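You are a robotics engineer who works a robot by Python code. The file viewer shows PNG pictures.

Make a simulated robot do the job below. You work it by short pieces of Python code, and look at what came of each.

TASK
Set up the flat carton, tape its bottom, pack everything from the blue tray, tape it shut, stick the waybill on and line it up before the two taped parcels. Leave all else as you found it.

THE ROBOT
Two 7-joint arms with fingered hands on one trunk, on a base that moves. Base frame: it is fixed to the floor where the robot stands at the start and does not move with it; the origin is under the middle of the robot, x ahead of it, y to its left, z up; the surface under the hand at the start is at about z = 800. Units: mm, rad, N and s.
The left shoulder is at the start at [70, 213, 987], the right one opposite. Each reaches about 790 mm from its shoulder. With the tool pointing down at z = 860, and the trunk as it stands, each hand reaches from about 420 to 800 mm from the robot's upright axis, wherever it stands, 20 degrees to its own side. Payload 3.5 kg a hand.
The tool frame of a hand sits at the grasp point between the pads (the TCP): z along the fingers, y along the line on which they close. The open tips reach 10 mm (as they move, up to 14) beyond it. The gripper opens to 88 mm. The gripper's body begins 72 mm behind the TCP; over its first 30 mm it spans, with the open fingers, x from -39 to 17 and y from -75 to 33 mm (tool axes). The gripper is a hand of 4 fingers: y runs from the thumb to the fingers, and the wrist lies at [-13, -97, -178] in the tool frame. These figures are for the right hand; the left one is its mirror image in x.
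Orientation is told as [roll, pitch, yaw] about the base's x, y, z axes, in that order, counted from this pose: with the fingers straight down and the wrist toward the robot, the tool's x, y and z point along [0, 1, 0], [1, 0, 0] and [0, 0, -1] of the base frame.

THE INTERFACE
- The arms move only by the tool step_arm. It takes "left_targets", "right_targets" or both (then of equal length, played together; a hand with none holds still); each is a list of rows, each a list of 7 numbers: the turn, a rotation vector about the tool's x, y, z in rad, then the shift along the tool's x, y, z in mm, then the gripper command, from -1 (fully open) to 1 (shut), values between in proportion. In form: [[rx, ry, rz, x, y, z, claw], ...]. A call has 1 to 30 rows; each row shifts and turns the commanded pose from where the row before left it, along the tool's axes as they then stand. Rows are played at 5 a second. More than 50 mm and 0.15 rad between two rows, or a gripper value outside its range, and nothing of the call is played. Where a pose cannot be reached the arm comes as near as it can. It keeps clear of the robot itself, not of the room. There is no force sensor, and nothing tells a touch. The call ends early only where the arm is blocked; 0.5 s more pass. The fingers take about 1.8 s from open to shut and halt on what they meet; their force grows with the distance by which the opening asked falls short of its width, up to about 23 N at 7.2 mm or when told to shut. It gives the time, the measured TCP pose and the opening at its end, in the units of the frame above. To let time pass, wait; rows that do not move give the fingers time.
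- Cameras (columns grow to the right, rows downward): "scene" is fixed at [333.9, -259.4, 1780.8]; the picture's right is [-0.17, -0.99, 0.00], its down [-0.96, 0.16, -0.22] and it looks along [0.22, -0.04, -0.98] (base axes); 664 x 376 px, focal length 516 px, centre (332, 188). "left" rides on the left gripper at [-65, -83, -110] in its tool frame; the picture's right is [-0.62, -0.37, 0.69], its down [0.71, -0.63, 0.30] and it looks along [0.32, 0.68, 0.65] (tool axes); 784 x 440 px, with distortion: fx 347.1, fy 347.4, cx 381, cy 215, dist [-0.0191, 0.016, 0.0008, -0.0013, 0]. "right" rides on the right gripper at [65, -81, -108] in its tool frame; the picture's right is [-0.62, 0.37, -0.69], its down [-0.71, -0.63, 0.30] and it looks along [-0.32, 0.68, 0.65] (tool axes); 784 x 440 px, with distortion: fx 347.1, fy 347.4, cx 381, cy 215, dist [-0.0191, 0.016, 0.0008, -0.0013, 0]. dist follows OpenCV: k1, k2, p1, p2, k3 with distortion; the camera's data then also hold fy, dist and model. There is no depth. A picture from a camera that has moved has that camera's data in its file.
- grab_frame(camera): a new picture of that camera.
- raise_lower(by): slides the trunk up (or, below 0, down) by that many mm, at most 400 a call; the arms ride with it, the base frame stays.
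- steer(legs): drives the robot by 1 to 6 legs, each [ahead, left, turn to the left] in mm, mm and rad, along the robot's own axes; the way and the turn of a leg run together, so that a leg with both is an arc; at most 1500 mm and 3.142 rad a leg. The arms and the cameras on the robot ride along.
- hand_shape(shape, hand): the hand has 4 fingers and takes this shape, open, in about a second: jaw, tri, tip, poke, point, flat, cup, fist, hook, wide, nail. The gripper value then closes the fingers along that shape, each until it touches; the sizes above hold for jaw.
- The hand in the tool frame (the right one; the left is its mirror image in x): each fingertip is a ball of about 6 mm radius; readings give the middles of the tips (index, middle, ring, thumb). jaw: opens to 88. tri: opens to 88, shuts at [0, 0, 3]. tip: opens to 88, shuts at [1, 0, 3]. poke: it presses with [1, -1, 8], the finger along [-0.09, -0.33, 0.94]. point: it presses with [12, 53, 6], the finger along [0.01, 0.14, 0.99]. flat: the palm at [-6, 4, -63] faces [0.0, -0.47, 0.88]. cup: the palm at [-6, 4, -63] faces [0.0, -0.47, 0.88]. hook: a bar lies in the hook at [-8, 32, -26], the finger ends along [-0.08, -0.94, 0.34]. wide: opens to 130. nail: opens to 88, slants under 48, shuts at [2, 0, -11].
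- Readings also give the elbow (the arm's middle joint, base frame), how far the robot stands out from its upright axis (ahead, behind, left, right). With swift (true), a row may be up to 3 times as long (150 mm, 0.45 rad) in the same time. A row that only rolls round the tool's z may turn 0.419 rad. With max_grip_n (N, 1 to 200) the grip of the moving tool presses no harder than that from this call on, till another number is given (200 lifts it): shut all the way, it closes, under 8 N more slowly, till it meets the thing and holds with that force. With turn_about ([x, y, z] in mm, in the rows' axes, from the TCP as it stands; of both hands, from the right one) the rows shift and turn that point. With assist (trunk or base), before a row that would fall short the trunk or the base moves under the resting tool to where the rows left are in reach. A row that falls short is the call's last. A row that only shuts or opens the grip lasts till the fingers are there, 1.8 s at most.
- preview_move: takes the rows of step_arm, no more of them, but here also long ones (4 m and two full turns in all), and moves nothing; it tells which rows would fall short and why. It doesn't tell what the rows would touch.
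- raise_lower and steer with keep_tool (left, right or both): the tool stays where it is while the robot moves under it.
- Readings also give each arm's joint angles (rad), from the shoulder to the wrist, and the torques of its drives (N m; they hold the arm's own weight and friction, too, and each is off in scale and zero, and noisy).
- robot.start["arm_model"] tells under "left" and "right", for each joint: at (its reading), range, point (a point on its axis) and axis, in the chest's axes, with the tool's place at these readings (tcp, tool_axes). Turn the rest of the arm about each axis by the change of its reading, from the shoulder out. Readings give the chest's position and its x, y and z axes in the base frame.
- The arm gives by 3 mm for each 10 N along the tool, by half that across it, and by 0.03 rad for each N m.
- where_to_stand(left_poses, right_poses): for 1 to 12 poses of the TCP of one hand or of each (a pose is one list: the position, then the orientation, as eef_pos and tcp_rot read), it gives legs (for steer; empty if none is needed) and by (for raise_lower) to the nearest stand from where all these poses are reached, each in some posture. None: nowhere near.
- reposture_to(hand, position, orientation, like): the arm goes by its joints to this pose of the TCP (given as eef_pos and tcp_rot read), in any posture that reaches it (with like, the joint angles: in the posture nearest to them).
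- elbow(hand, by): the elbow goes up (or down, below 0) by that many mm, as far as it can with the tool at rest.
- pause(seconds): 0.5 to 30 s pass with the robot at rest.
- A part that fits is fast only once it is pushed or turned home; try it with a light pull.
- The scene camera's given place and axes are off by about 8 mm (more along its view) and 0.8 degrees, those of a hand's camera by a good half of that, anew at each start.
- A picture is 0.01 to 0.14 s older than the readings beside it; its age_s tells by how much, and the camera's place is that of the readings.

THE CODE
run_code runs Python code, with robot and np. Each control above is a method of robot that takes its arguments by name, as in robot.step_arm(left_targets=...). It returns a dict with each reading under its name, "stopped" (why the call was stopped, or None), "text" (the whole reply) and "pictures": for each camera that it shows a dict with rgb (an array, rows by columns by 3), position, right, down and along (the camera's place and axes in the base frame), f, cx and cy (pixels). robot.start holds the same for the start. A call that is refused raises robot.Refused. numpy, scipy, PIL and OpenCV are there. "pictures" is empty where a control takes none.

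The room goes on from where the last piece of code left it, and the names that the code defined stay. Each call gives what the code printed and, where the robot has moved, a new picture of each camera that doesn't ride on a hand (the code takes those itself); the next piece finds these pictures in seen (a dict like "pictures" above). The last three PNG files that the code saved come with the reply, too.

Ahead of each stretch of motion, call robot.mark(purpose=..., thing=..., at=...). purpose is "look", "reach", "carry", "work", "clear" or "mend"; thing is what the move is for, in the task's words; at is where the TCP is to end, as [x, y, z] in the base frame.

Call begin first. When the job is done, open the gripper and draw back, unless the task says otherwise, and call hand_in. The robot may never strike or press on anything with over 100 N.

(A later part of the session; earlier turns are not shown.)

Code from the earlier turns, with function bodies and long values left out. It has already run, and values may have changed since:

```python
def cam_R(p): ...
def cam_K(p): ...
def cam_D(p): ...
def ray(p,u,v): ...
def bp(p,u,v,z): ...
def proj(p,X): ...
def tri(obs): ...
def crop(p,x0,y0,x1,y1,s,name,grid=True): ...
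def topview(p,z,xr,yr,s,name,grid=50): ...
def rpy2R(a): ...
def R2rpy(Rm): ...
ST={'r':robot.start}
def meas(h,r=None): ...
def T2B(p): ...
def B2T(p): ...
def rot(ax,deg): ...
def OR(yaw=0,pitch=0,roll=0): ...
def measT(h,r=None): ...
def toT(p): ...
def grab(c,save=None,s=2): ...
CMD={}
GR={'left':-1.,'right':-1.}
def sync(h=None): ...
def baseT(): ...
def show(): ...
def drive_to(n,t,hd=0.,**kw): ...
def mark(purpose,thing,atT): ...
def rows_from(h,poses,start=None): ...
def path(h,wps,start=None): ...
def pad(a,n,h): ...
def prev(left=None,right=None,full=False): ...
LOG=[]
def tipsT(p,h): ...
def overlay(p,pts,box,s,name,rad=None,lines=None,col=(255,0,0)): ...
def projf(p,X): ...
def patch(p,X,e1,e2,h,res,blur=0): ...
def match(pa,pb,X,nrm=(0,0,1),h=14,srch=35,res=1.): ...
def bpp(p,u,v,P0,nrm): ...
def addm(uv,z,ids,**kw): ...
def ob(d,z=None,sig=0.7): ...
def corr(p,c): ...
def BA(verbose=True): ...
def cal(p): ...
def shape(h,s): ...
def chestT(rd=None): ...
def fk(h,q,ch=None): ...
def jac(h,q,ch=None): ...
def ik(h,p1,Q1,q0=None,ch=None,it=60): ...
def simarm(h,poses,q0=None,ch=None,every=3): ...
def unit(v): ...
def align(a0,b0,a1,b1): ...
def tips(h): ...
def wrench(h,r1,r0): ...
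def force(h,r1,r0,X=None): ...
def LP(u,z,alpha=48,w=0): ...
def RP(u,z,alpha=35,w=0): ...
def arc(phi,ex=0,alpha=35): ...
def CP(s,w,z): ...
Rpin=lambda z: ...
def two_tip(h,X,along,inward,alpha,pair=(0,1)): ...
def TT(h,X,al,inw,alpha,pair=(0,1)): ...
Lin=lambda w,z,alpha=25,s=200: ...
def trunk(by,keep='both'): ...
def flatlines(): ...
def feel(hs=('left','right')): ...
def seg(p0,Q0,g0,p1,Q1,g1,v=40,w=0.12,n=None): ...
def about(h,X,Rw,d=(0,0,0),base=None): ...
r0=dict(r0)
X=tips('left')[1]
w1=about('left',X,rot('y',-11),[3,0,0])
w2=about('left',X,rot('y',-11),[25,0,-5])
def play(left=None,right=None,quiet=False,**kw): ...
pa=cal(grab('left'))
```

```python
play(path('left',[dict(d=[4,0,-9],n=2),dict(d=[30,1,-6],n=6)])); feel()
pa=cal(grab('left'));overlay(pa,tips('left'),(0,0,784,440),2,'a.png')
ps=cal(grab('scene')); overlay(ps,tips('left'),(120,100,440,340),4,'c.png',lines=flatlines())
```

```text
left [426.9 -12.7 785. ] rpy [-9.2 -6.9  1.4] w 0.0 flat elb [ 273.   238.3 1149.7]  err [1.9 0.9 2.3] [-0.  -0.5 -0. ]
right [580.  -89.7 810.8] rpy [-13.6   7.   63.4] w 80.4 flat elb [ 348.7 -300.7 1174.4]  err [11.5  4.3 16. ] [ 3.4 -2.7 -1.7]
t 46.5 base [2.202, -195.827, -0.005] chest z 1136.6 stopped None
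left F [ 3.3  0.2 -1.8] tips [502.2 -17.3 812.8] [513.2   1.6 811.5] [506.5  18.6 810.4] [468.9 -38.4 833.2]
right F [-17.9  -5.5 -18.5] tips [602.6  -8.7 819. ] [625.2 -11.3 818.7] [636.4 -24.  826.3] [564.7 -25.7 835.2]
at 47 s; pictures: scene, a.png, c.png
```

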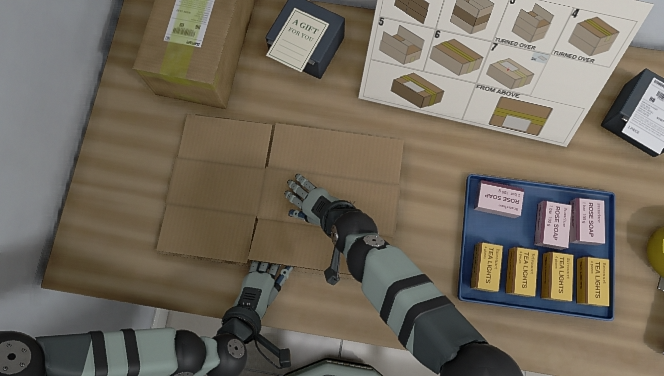

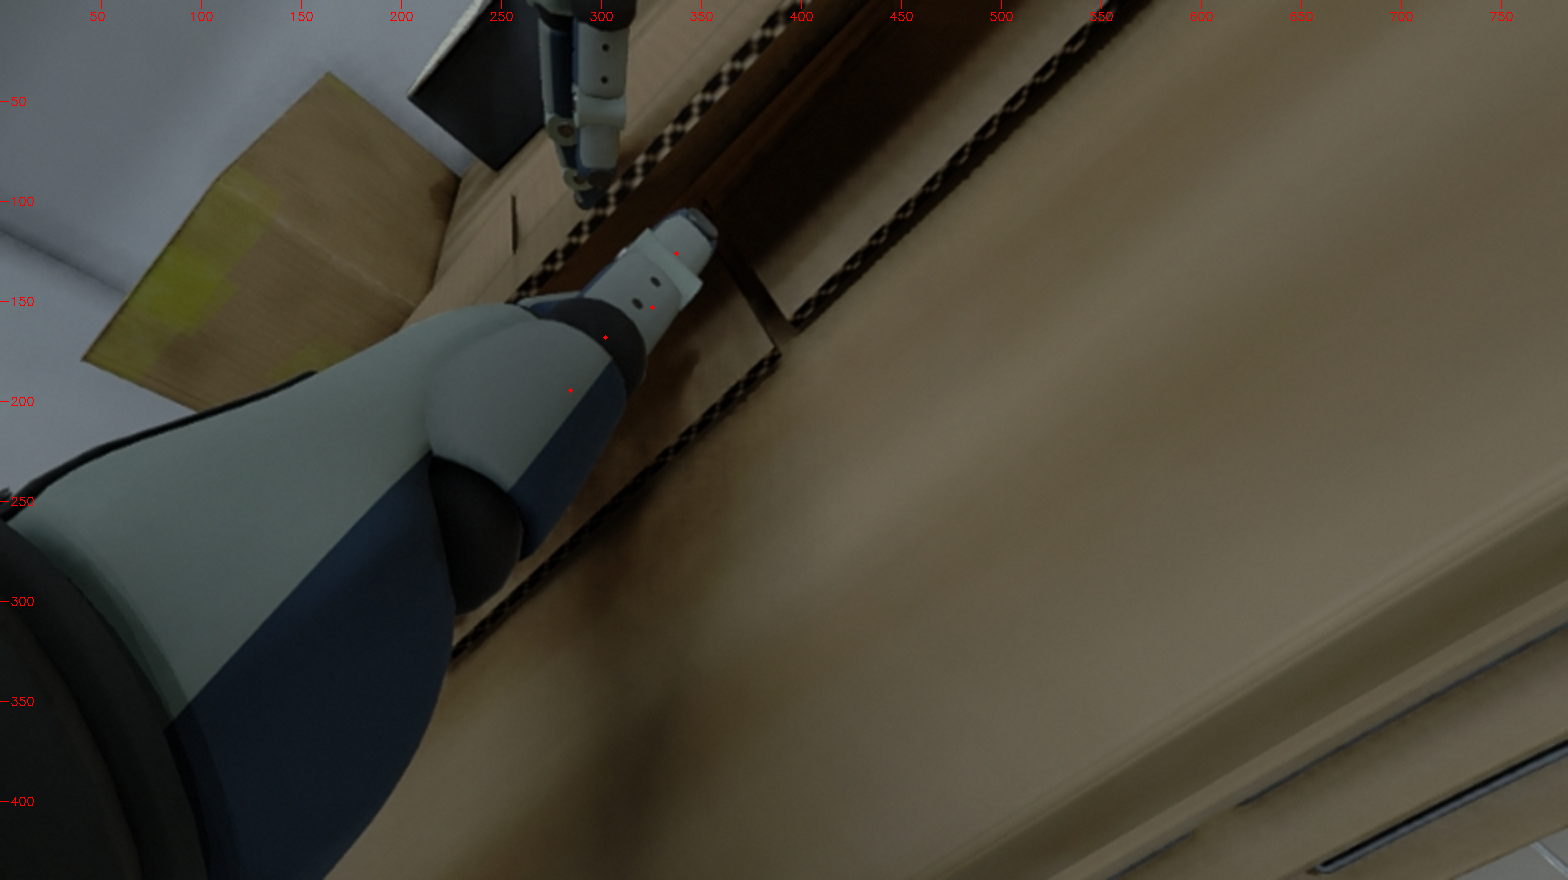

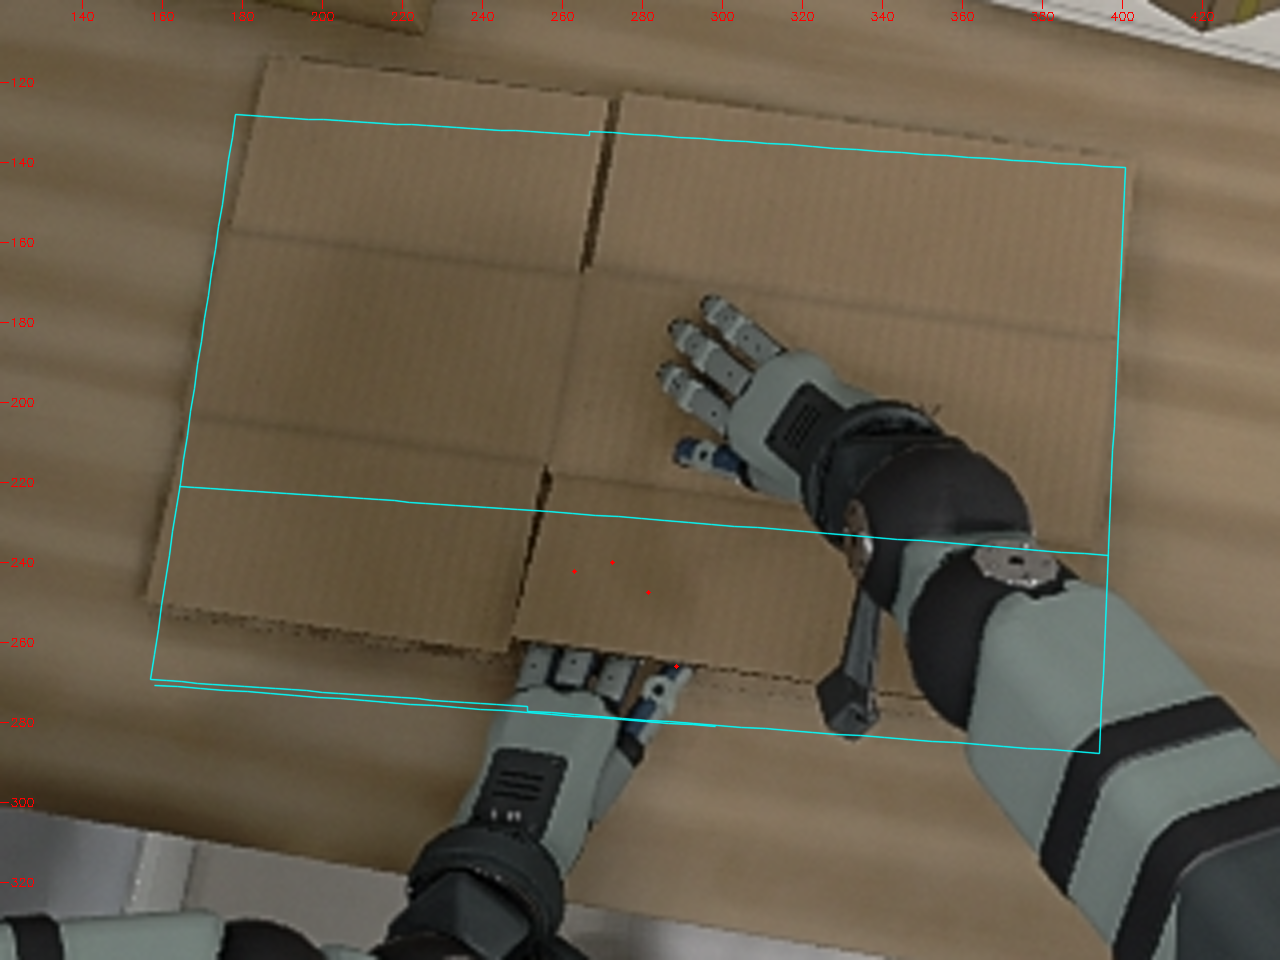

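```python
for nm,uv,z in [('A far',(185.8,113.5),806),('A near',(155.8,250),806),('B far',(403,138),812),('mid far',(265,167),812),('mid near',(256,216),812),('A body far',(177,156.5),806),('A body near',(166,204),806),('B body far',(399.5,183.5),812)]:
    print(nm,bp(ps,*uv,z))
r0['left_joint torques']=ST['r']['left_joint torques']
mark('reach','flat carton',RP(16,840)['p'])
play(path('left',[dict(d=[0,0,-13],n=3)]),path('right',[dict(n=2),dict(**Rpin(822),n=2),dict(d=[0,-30,50],n=2),dict(**RP(20,850,35,w=-15),v=35)])); feel()
ps=cal(grab('scene')); overlay(ps,tips('left'),(120,100,440,340),4,'c.png')
pa=cal(grab('left'));overlay(pa,tips('left'),(0,0,784,440),1,'a.png');pb=cal(grab('right','b.png'))
```

```text
A far [736.2 220.5 806. ]
A near [461.3 215.3 806. ]
B far [ 750.8 -213.4  812. ]
mid far [650.5  42.5 812. ]
mid near [553.3  41.2 812. ]
A body far [646.  217.5 806. ]
A body near [550.1 216.8 806. ]
B body far [ 658.6 -218.4  812. ]
left [431.7 -14.1 777.9] rpy [-9.2 -8.3  1.6] w 0.0 flat elb [ 275.5  233.5 1144.5]  err [ 6.7 -0.5  8.2] [-0.  -1.8  0.2]
right [ 558.1 -319.8  841.1] rpy [-7.7  2.6 65.8] w 0.0 flat elb [ 334.  -505.2 1239.2]  err [-0.6  0.3  2.3] [-0.1  0.  -0.1]
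t 49.4 base [2.202, -195.827, -0.005] chest z 1136.5 stopped None
left F [-5.   0.1 -8.5] tips [509.2 -18.2 812.8] [518.8   0.5 806.8] [510.   19.  807.7] [472.7 -39.7 827. ]
right F [ 1.3  5.7 -4.1] tips [ 580.4 -239.6  856.6] [ 601.3 -241.1  855.3] [ 613.4 -254.2  860.7] [ 542.4 -259.5  873.5]
at 49 s; pictures: scene, c.png, a.png, b.png
```

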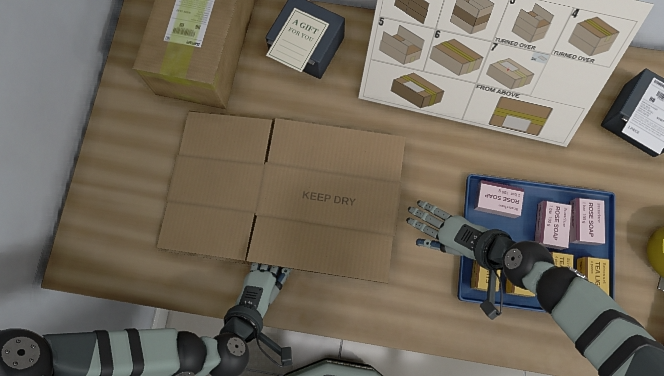

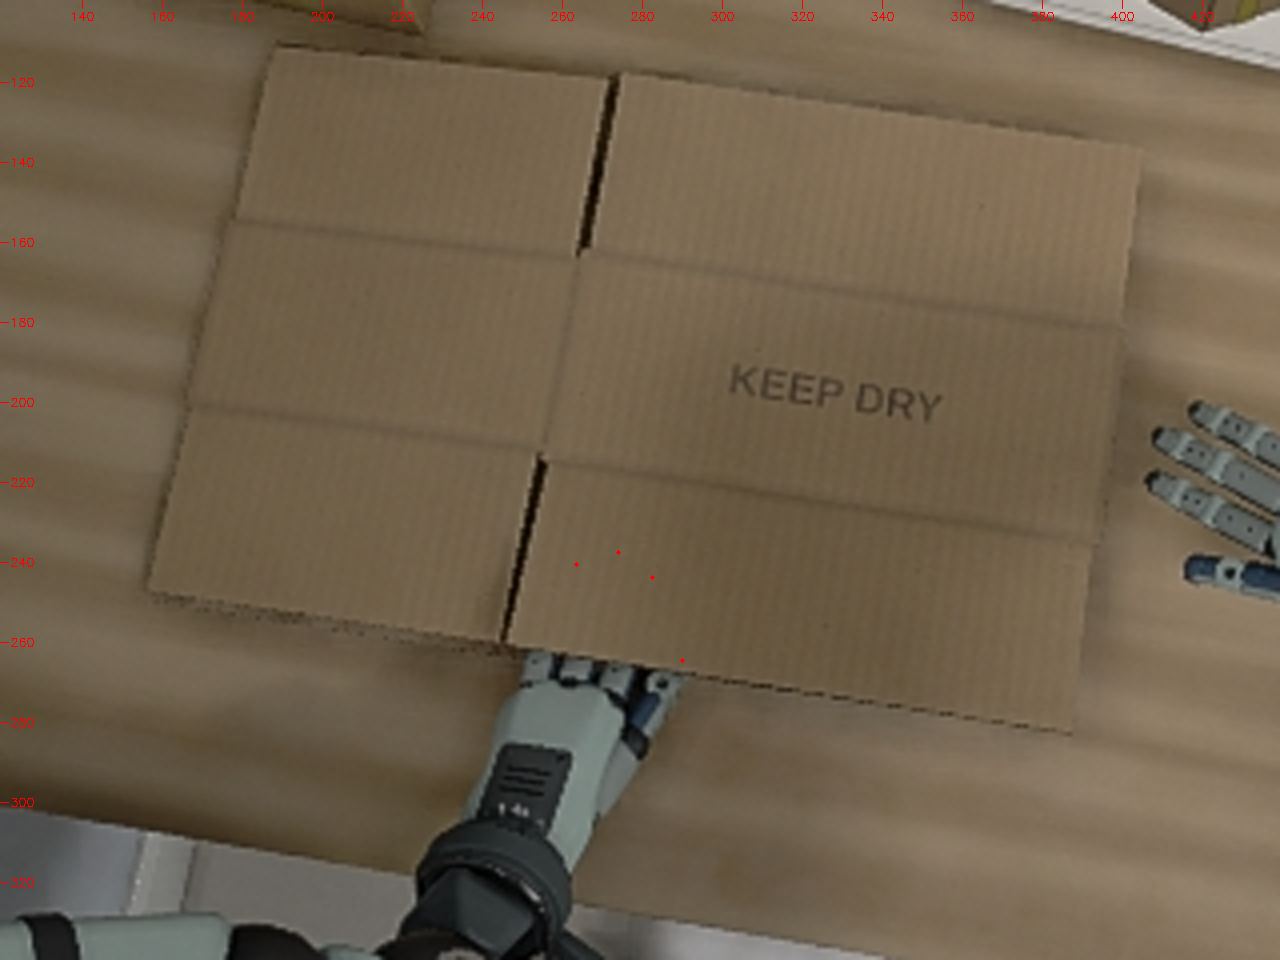

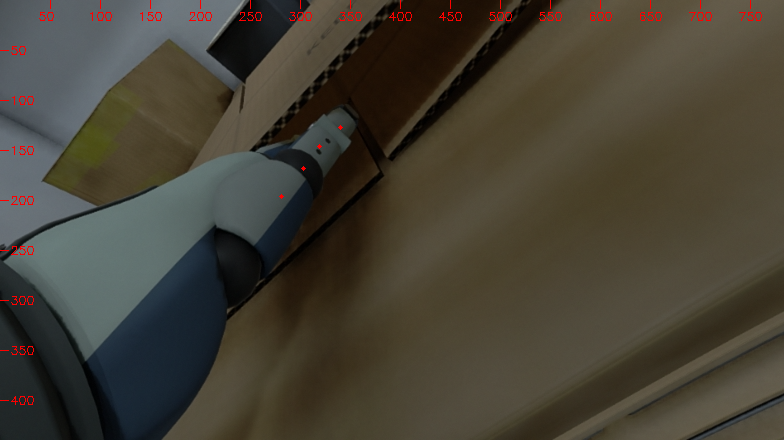

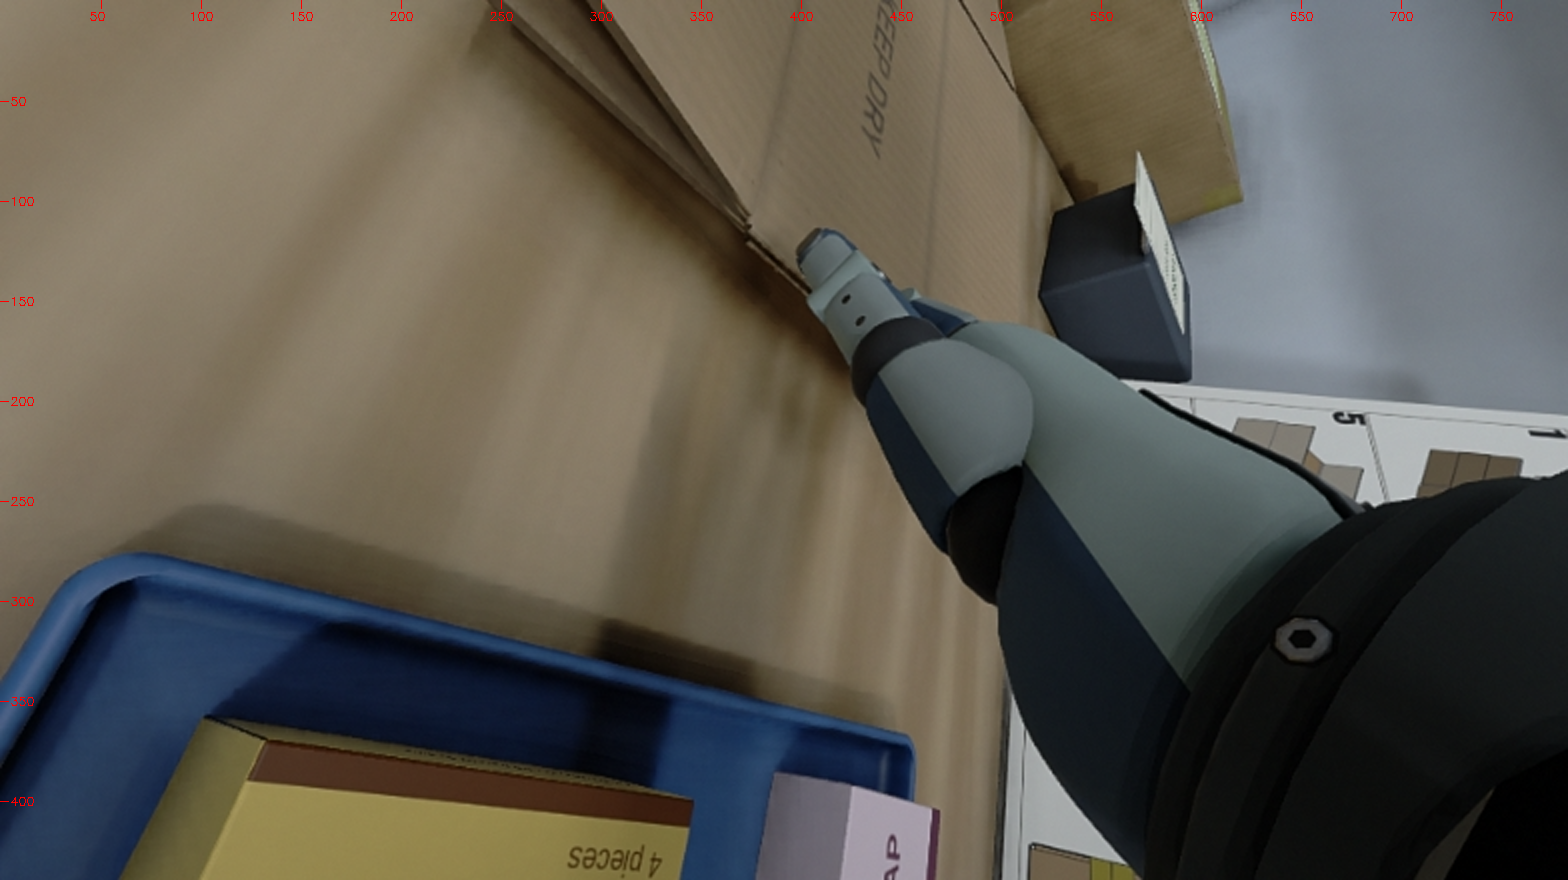

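```python
print(tri([(ps,394,235.5),(pb,374,118)]))
CY=np.radians(0.6); Wv=np.array([np.cos(CY),np.sin(CY),0]); Uv=np.array([-np.sin(CY),np.cos(CY),0])
EL=np.array([603,217.3,0]); ER=EL-440*Uv
def Darc(phi,rho=160,alpha=33,w=-25):
    f=np.radians(phi); return TT('right',CP(263+rho*np.cos(f)+7.5*np.sin(f),w,801.5+rho*np.sin(f)-7.5*np.cos(f)),Wv,Uv,alpha)
aR=path('right',[dict(**RP(12,809,33,w=-25),v=22),dict(**RP(-14,808,33,w=-25),n=3)]+[dict(**Darc(f),n=1) for f in (7,10,14,18,22,27,33,39,45)])
r=prev(right=aR); r0['right_joint torques']=ST['r']['right_joint torques']
mark('work','flat carton',Darc(105)['p'])
play(right=aR); feel()
ps=cal(grab('scene')); pa=cal(grab('left','a.png',1));pb=cal(grab('right','b.png',1))
```

```text
(array([ 556.3, -220.2,  824.7]), [0.9021373566198944, 0.9021373566198855])
every row is in reach
right fingertips at the last pose, as now bent (base frame): [[490.0, -339.0, 915.0], [509.0, -348.0, 913.0], [516.0, -365.0, 918.0], [448.0, -342.0, 931.0]]
left [431.9 -13.5 779.2] rpy [-9.1 -8.5  1.7] w 0.0 flat elb [ 275.5  233.5 1144.5]  err [6.9 0.1 9.5] [ 0.1 -2.1  0.2]
right [ 545.  -237.9  897.5] rpy [-6.8  0.9 61.2] w 0.0 flat elb [ 328.7 -464.6 1274.6]  err [ 0.3 -0.   1.9] [-0.1  0.  -0.3]
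t 52.9 base [2.202, -195.827, -0.005] chest z 1136.9 stopped None
left F [ -6.    0.2 -10.5] tips [509.  -17.9 813. ] [518.5   1.1 807.4] [509.9  18.5 808.6] [472.7 -39.1 828.5]
right F [-0.5  0.   2.9] tips [ 573.4 -162.   914.5] [ 592.6 -165.8  909.5] [ 605.3 -177.6  919.2] [ 534.2 -177.7  932. ]
at 53 s; pictures: scene, a.png, b.png
```

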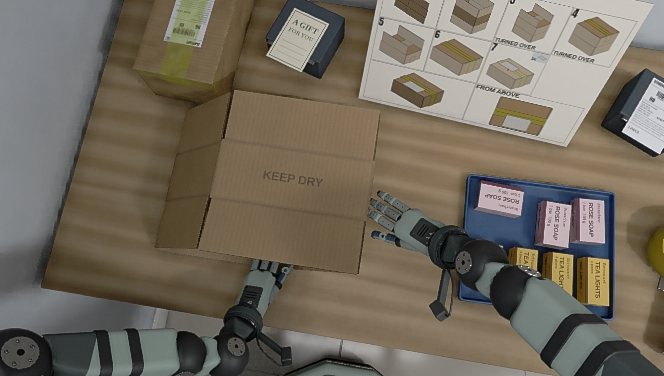

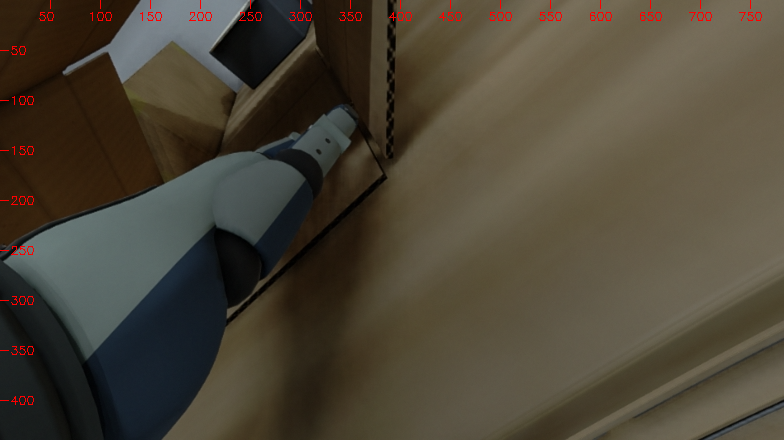

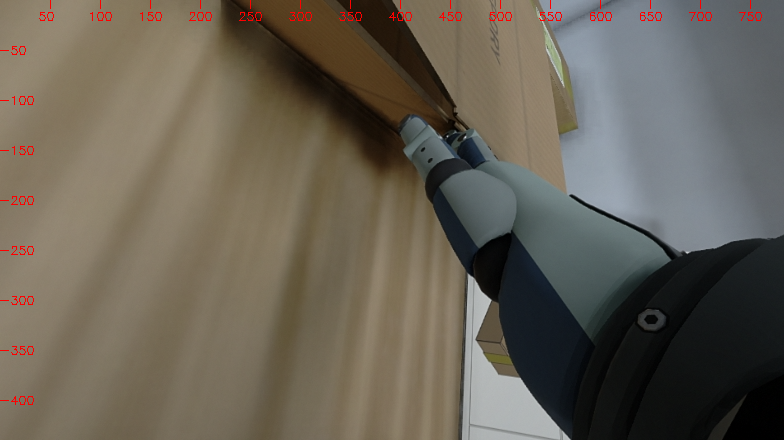

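```python
X=np.array([513,5,807.])
aR=path('right',[dict(**Darc(f,w=-25-(f-45)*0.15),n=1) for f in (52,59,66,73,80,87,93,99,104)])
aL=path('left',[dict(**about('left',X,rot('z',-12)),n=6)])
r=prev(aL,aR)
play(aL,aR); feel()
ps=cal(grab('scene')); pa=cal(grab('left','a.png',1));pb=cal(grab('right','b.png',1))
```

```text
every row is in reach
left fingertips at the last pose, as now bent (base frame): [[469.0, -178.0, 804.0], [485.0, -166.0, 798.0], [488.0, -147.0, 798.0], [427.0, -178.0, 821.0]]
right fingertips at the last pose, as now bent (base frame): [[529.0, -193.0, 968.0], [547.0, -205.0, 959.0], [555.0, -221.0, 968.0], [487.0, -198.0, 980.0]]
left [431.3   3.7 778.1] rpy [ -8.5  -8.9 -10.2] w 0.0 flat elb [ 246.2  255.3 1147.2]  err [ 8.2 -1.3  8.4] [ 0.1 -2.5  0.5]
right [536.1 -86.3 947.2] rpy [-6.5  0.7 61.2] w 0.0 flat elb [ 326.8 -357.6 1281.6]  err [1.8 1.8 2.4] [ 0.2  0.1 -0.3]
t 55.7 base [2.202, -195.827, -0.005] chest z 1137.8 stopped None
left F [ -4.5  -1.6 -12.2] tips [505.6 -16.5 812.3] [517.5  -0.5 807.2] [514.   19.4 806.5] [467.1 -29.9 829.4]
right F [ 0.5 -2.3  2.3] tips [563.8 -11.1 962.4] [584.5 -13.1 960.7] [596.5 -26.1 969.1] [525.3 -26.2 982. ]
at 56 s; pictures: scene, a.png, b.png
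```

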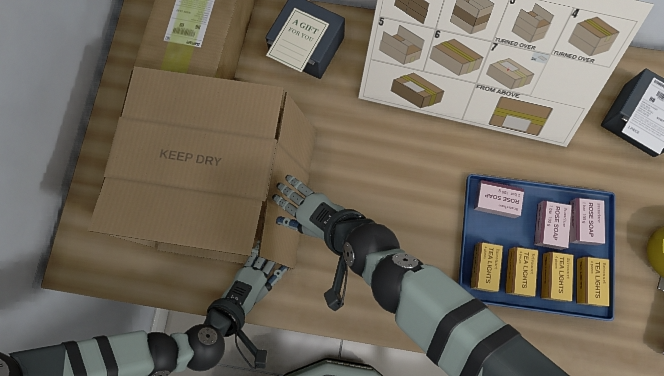

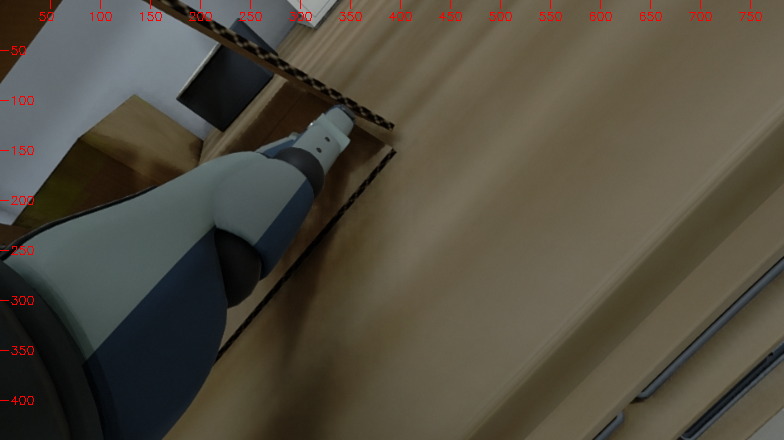

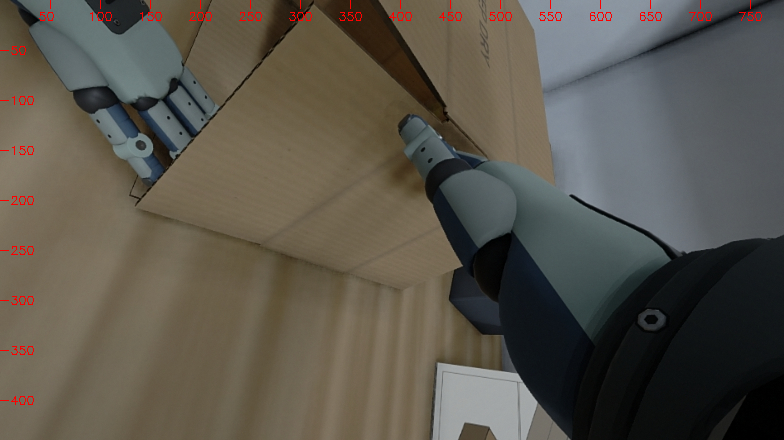

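```python
def tube(phi,o=None):
    f=np.radians(phi); pts=[(0,801.5),(263,801.5),(263+177*np.cos(f),801.5+177*np.sin(f)),(177*np.cos(f),801.5+177*np.sin(f))]
    L=[[CP(s,w,z) for s,z in pts+pts[:1]] for w in (-140,-48,48,140)]
    return L+[[CP(s,-140,z),CP(s,140,z)] for s,z in pts]
overlay(ps,None,(70,50,400,300),4,'a.png',lines=tube(104))
play(right=path('right',[dict(**Darc(f,w=-33),n=1) for f in (100,96,92,88,84)])); feel()
ps=cal(grab('scene')); pb=cal(grab('right')); overlay(ps,None,(70,50,400,300),4,'c.png',lines=tube(90)); overlay(pb,None,(0,0,784,440),1,'b.png',lines=tube(90))
```

```text
left [431.6   3.5 778.4] rpy [ -8.5  -8.9 -10.2] w 0.0 flat elb [ 246.2  255.3 1147.2]  err [ 8.6 -1.5  8.7] [ 0.1 -2.6  0.4]
right [ 537.  -143.4  946.9] rpy [-6.6  0.7 61.5] w 0.0 flat elb [ 324.9 -402.5 1299. ]  err [1.3 0.3 0.8] [ 0.1  0.1 -0.1]
t 57.8 base [2.202, -195.827, -0.005] chest z 1137.8 stopped None
left F [ -3.1  -2.3 -14.3] tips [505.9 -16.8 812.7] [517.7  -0.2 807.2] [514.3  19.1 806.9] [465.2 -31.2 829.6]
right F [ 1.7 -0.9  0.7] tips [565.2 -64.8 966.5] [585.  -70.  960.3] [597.  -82.9 968.8] [525.9 -83.4 981.6]
at 58 s; pictures: scene, a.png, c.png, b.png
```

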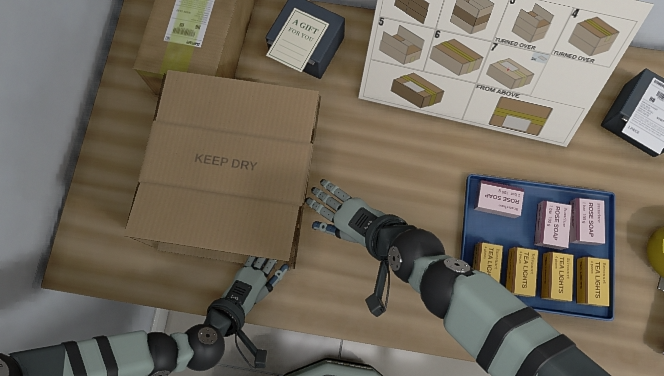

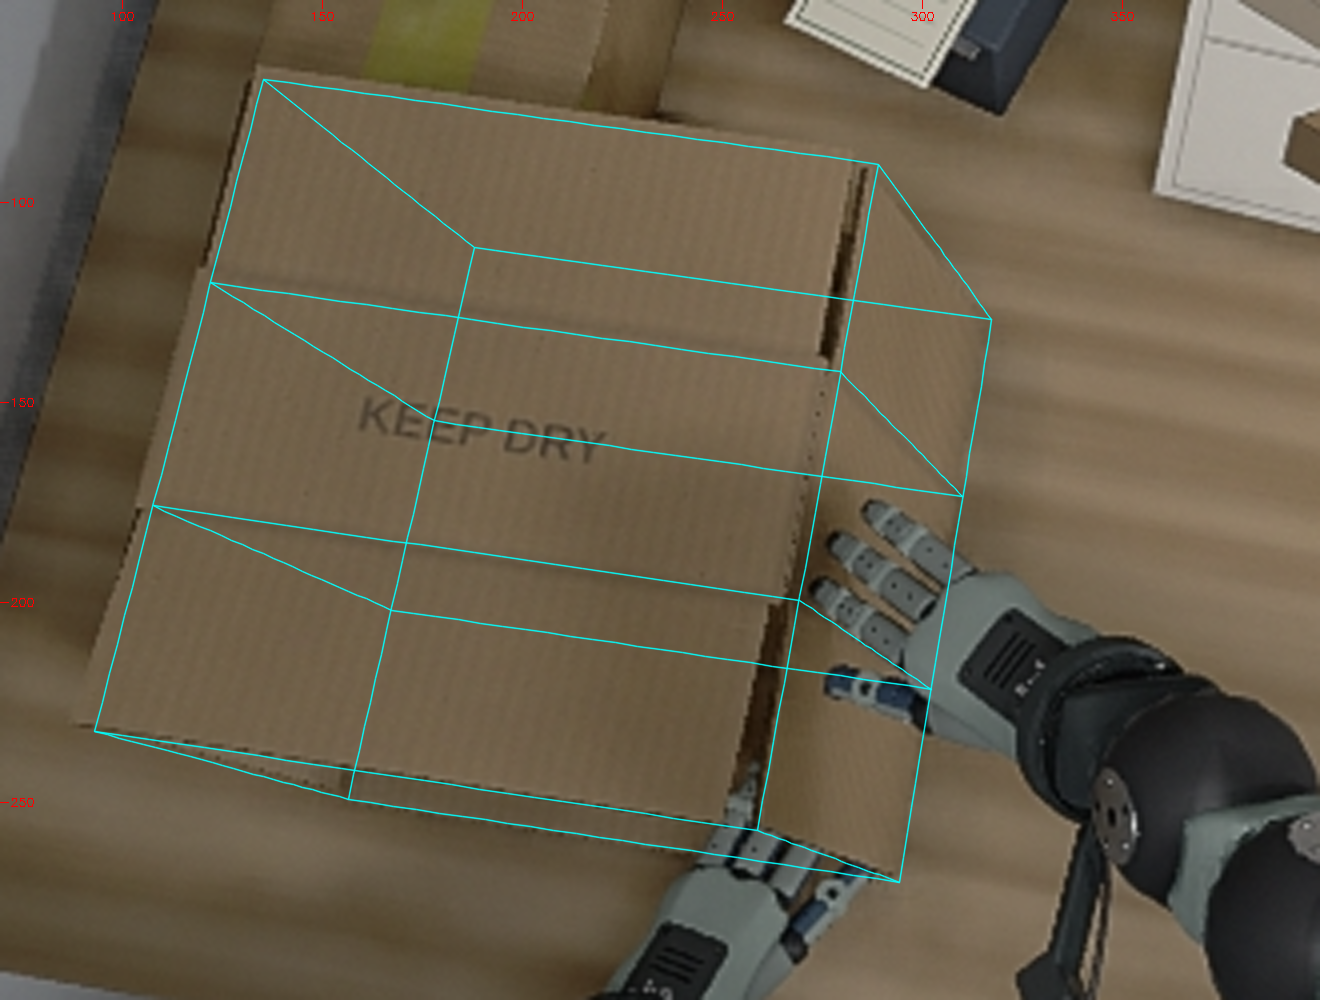

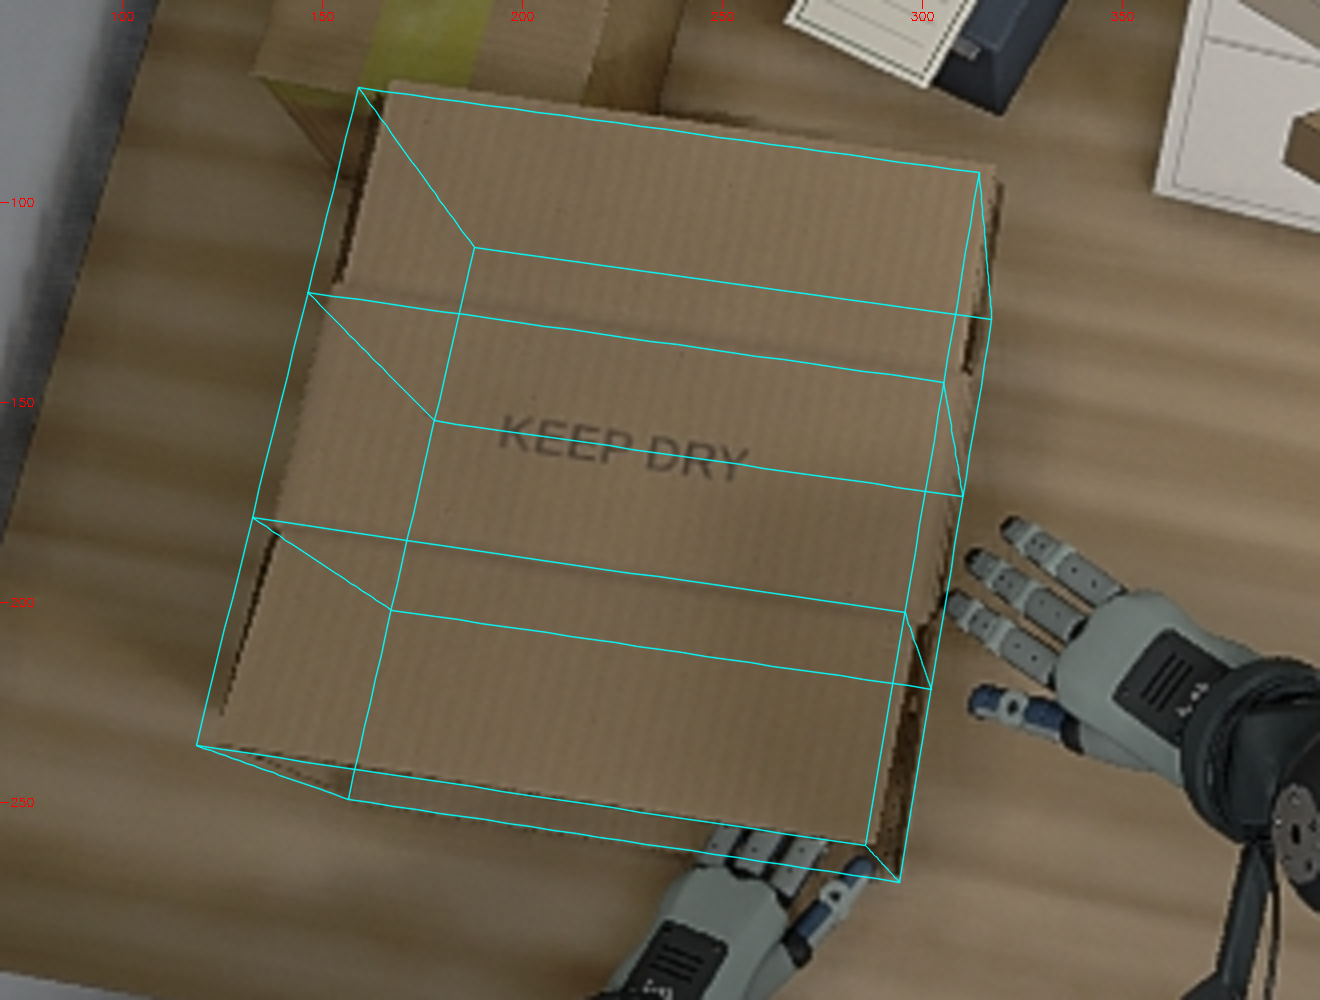

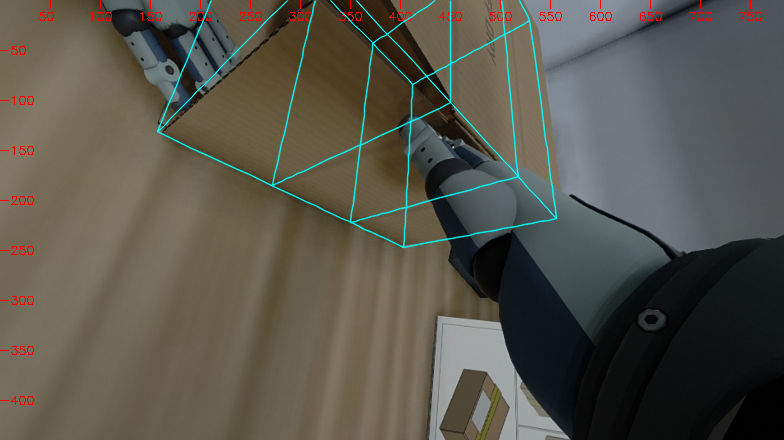

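```python
play(right=path('right',[dict(d=[0,-18,0],n=3)])); feel(['right'])
ps2=cal(grab('scene')); overlay(ps2,None,(70,50,400,300),4,'c.png',lines=tube(87))
```

```text
left [431.8   3.4 778.3] rpy [ -8.5  -8.9 -10.2] w 0.0 flat elb [ 246.2  255.3 1147.2]  err [ 8.8 -1.7  8.6] [ 0.1 -2.6  0.4]
right [ 536.7 -160.6  946.4] rpy [-6.7  0.7 61.2] w 80.5 flat elb [ 320.7 -421.  1295.7]  err [1.  1.  0.3] [ 0.   0.  -0.3]
t 59.6 base [2.202, -195.827, -0.005] chest z 1138.0 stopped None
right F [ 0.3 -1.3  2.1] tips [564.7 -84.6 963.7] [585.1 -87.5 959.8] [ 597.  -100.4  968.3] [ 525.8 -100.5  981. ]
at 60 s; pictures: scene, c.png
```

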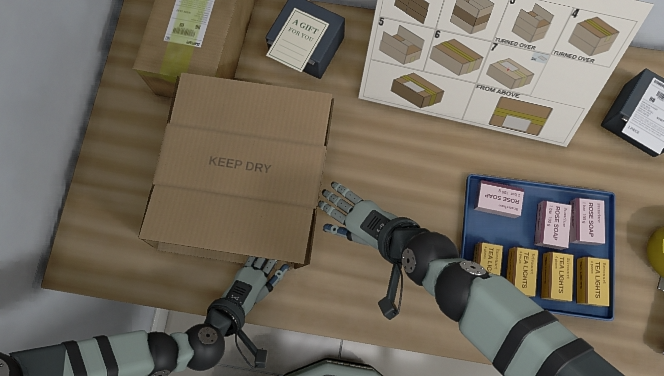

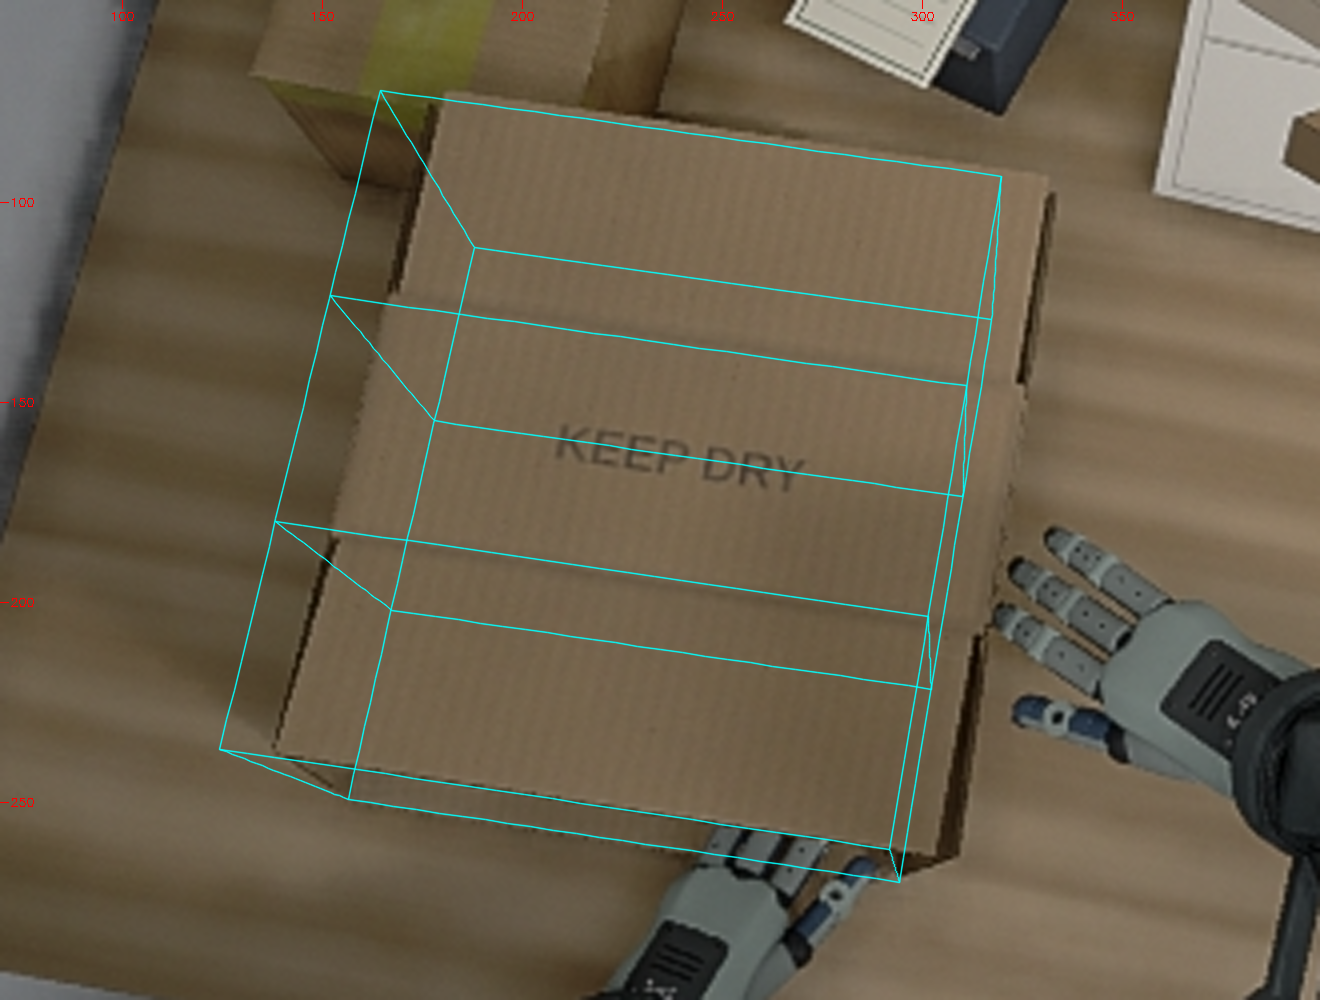

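```python
play(right=path('right',[dict(**Darc(f,w=-33),n=1) for f in (73,68,63,58)])); feel(['right'])
ps2=cal(grab('scene')); overlay(ps2,None,(70,50,400,300),4,'c.png',lines=tube(65))
```

```text
left [429.3   3.6 779.3] rpy [ -8.5  -8.9 -10.2] w 0.0 flat elb [ 246.2  255.3 1147.2]  err [ 6.3 -1.5  9.6] [ 0.2 -2.6  0.5]
right [ 539.2 -210.5  920.9] rpy [-6.7  0.7 61.4] w 80.5 flat elb [ 327.6 -453.3 1288.7]  err [2.7 0.2 1.4] [ 0.   0.  -0.2]
t 60.8 base [2.202, -195.827, -0.005] chest z 1136.9 stopped None
right F [ 0.3 -0.5  0.6] tips [ 567.2 -134.8  939.9] [ 587.3 -137.2  934.3] [ 599.3 -150.2  942.8] [ 528.1 -150.4  955.5]
at 61 s; pictures: scene, c.png
```

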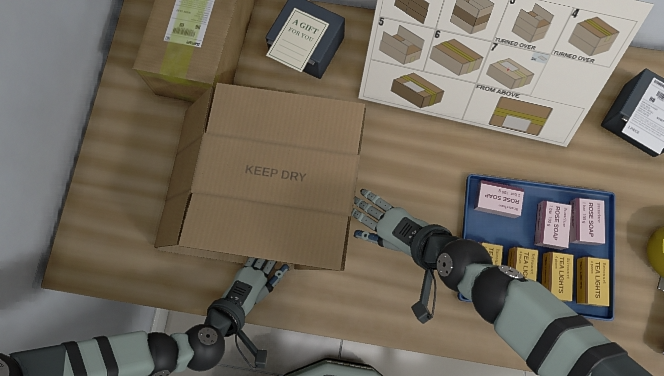

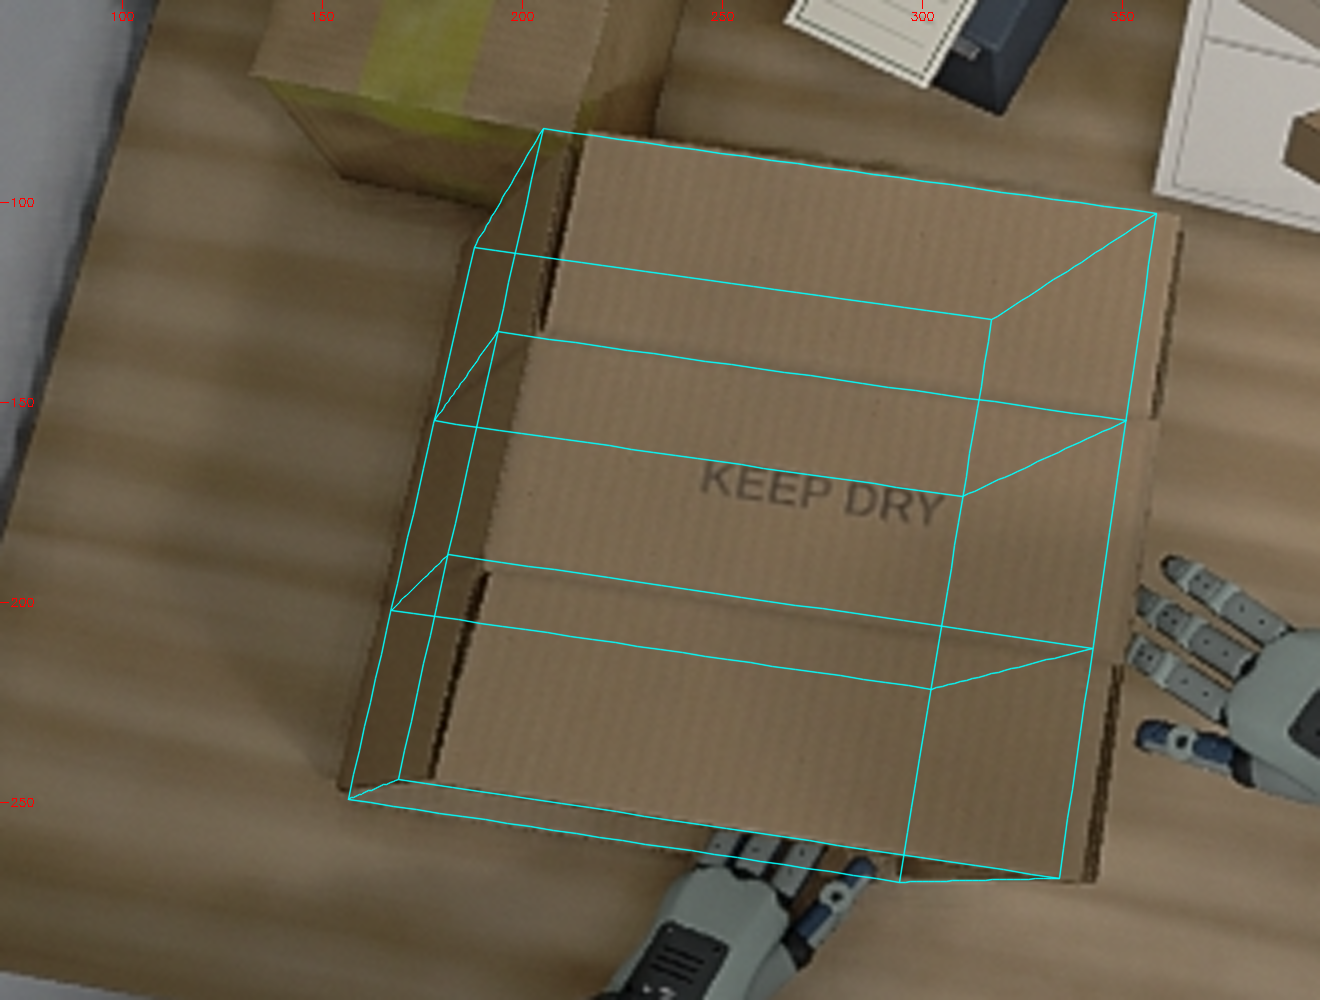

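```python
aL=path('left',[dict(d=[6,0,22],n=2),dict(d=[10,115,0],n=4),dict(d=[0,0,-21],n=3)])
r=prev(aL); play(aL); feel()
ps2=cal(grab('scene')); overlay(ps2,None,(70,50,400,300),3,'c.png',lines=tube(60))
aR=path('right',[dict(**Darc(f,rho=rho,w=-30),n=1) for f,rho in ((66,160),(75,160),(84,160),(93,158),(102,156),(111,153),(119,150),(126,148),(132,146),(138,145))])
r=prev(right=aR)
```

```text
every row is in reach
left fingertips at the last pose, as now bent (base frame): [[522.0, -74.0, 805.0], [538.0, -63.0, 798.0], [542.0, -43.0, 798.0], [480.0, -74.0, 824.0]]
left [445.3 121.8 776.7] rpy [ -8.8  -8.  -10.7] w 0.0 flat elb [ 162.4  299.2 1149.4]  err [6.2 1.7 6. ] [ 0.1 -1.6 -0. ]
right [ 539.4 -210.   921.1] rpy [-6.7  0.9 61.2] w 80.5 flat elb [ 323.7 -452.4 1283.4]  err [2.9 0.7 1.6] [-0.1  0.1 -0.3]
t 63.0 base [2.108, -195.86, -0.005] chest z 1135.8 stopped None
left F [ 16.5  -8.9 -22.9] tips [519.9 100.8 809.7] [533.  116.1 807.6] [530.5 136.2 806.3] [479.4  86.8 827.3]
right F [ 2.3  1.2 -0.5] tips [ 568.3 -130.6  941.9] [ 586.4 -139.3  932. ] [ 599.7 -149.7  942.8] [ 528.5 -149.8  955.6]
every row is in reach
right fingertips at the last pose, as now bent (base frame): [[558.0, -125.0, 917.0], [573.0, -139.0, 905.0], [582.0, -154.0, 914.0], [513.0, -131.0, 926.0]]
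at 63 s; pictures: scene, c.png
```

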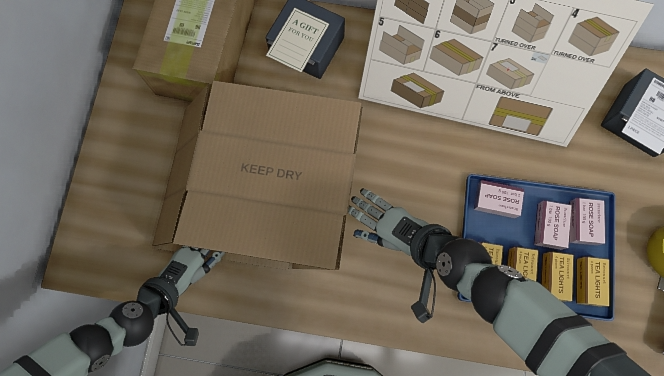

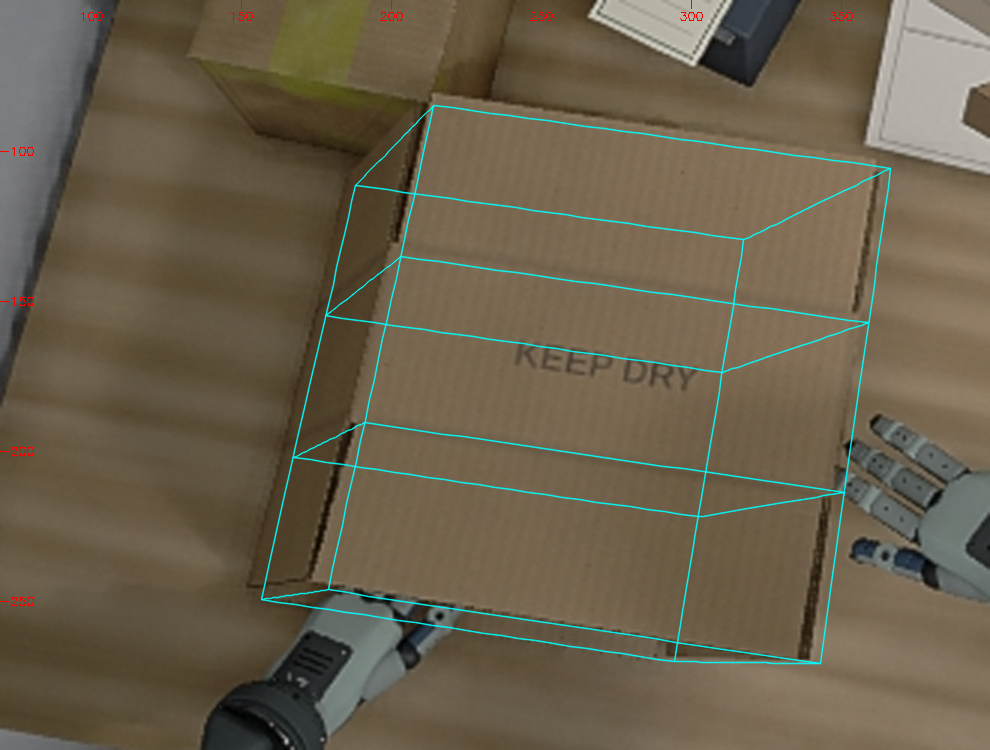

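```python
CY=np.radians(-0.3); Wv=np.array([np.cos(CY),np.sin(CY),0]); Uv=np.array([-np.sin(CY),np.cos(CY),0]); EL=np.array([608,223,0])
aR=path('right',[dict(**Darc(f,rho=rho,w=-30),n=1) for f,rho in ((66,160),(75,160),(84,160),(93,158),(102,156),(111,153),(119,150),(126,148),(132,146),(138,145))])
r0['left_joint torques']=ST['r']['left_joint torques']
play(right=aR); feel()
ps2=cal(grab('scene')); overlay(ps2,None,(20,50,400,300),3,'c.png',lines=tube(138)); pb=cal(grab('right','b.png',1));pa=cal(grab('left','a.png',1))
```

```text
left [446.  122.1 779.1] rpy [ -8.5  -8.7 -10.3] w 0.0 flat elb [ 162.6  299.3 1149.3]  err [6.9 2.1 8.4] [ 0.2 -2.3  0.3]
right [542.9 -10.4 896.6] rpy [-6.6 -0.4 60.2] w 0.0 flat elb [ 331.6 -289.1 1221.4]  err [ 4.1 -0.4  6.2] [ 1.1 -0.5 -0.5]
t 65.7 base [2.14, -195.955, -0.005] chest z 1135.8 stopped None
left F [-0.3 -3.9 -6.1] tips [520.4 101.6 813. ] [533.5 119.7 807. ] [529.  138.9 806.9] [479.8  87.3 830.1]
right F [ 7.   6.7 -7.5] tips [572.3  64.5 914.1] [594.2  61.3 910.9] [604.1  48.3 920.1] [532.8  49.3 932.2]
at 66 s; pictures: scene, c.png, b.png, a.png
```

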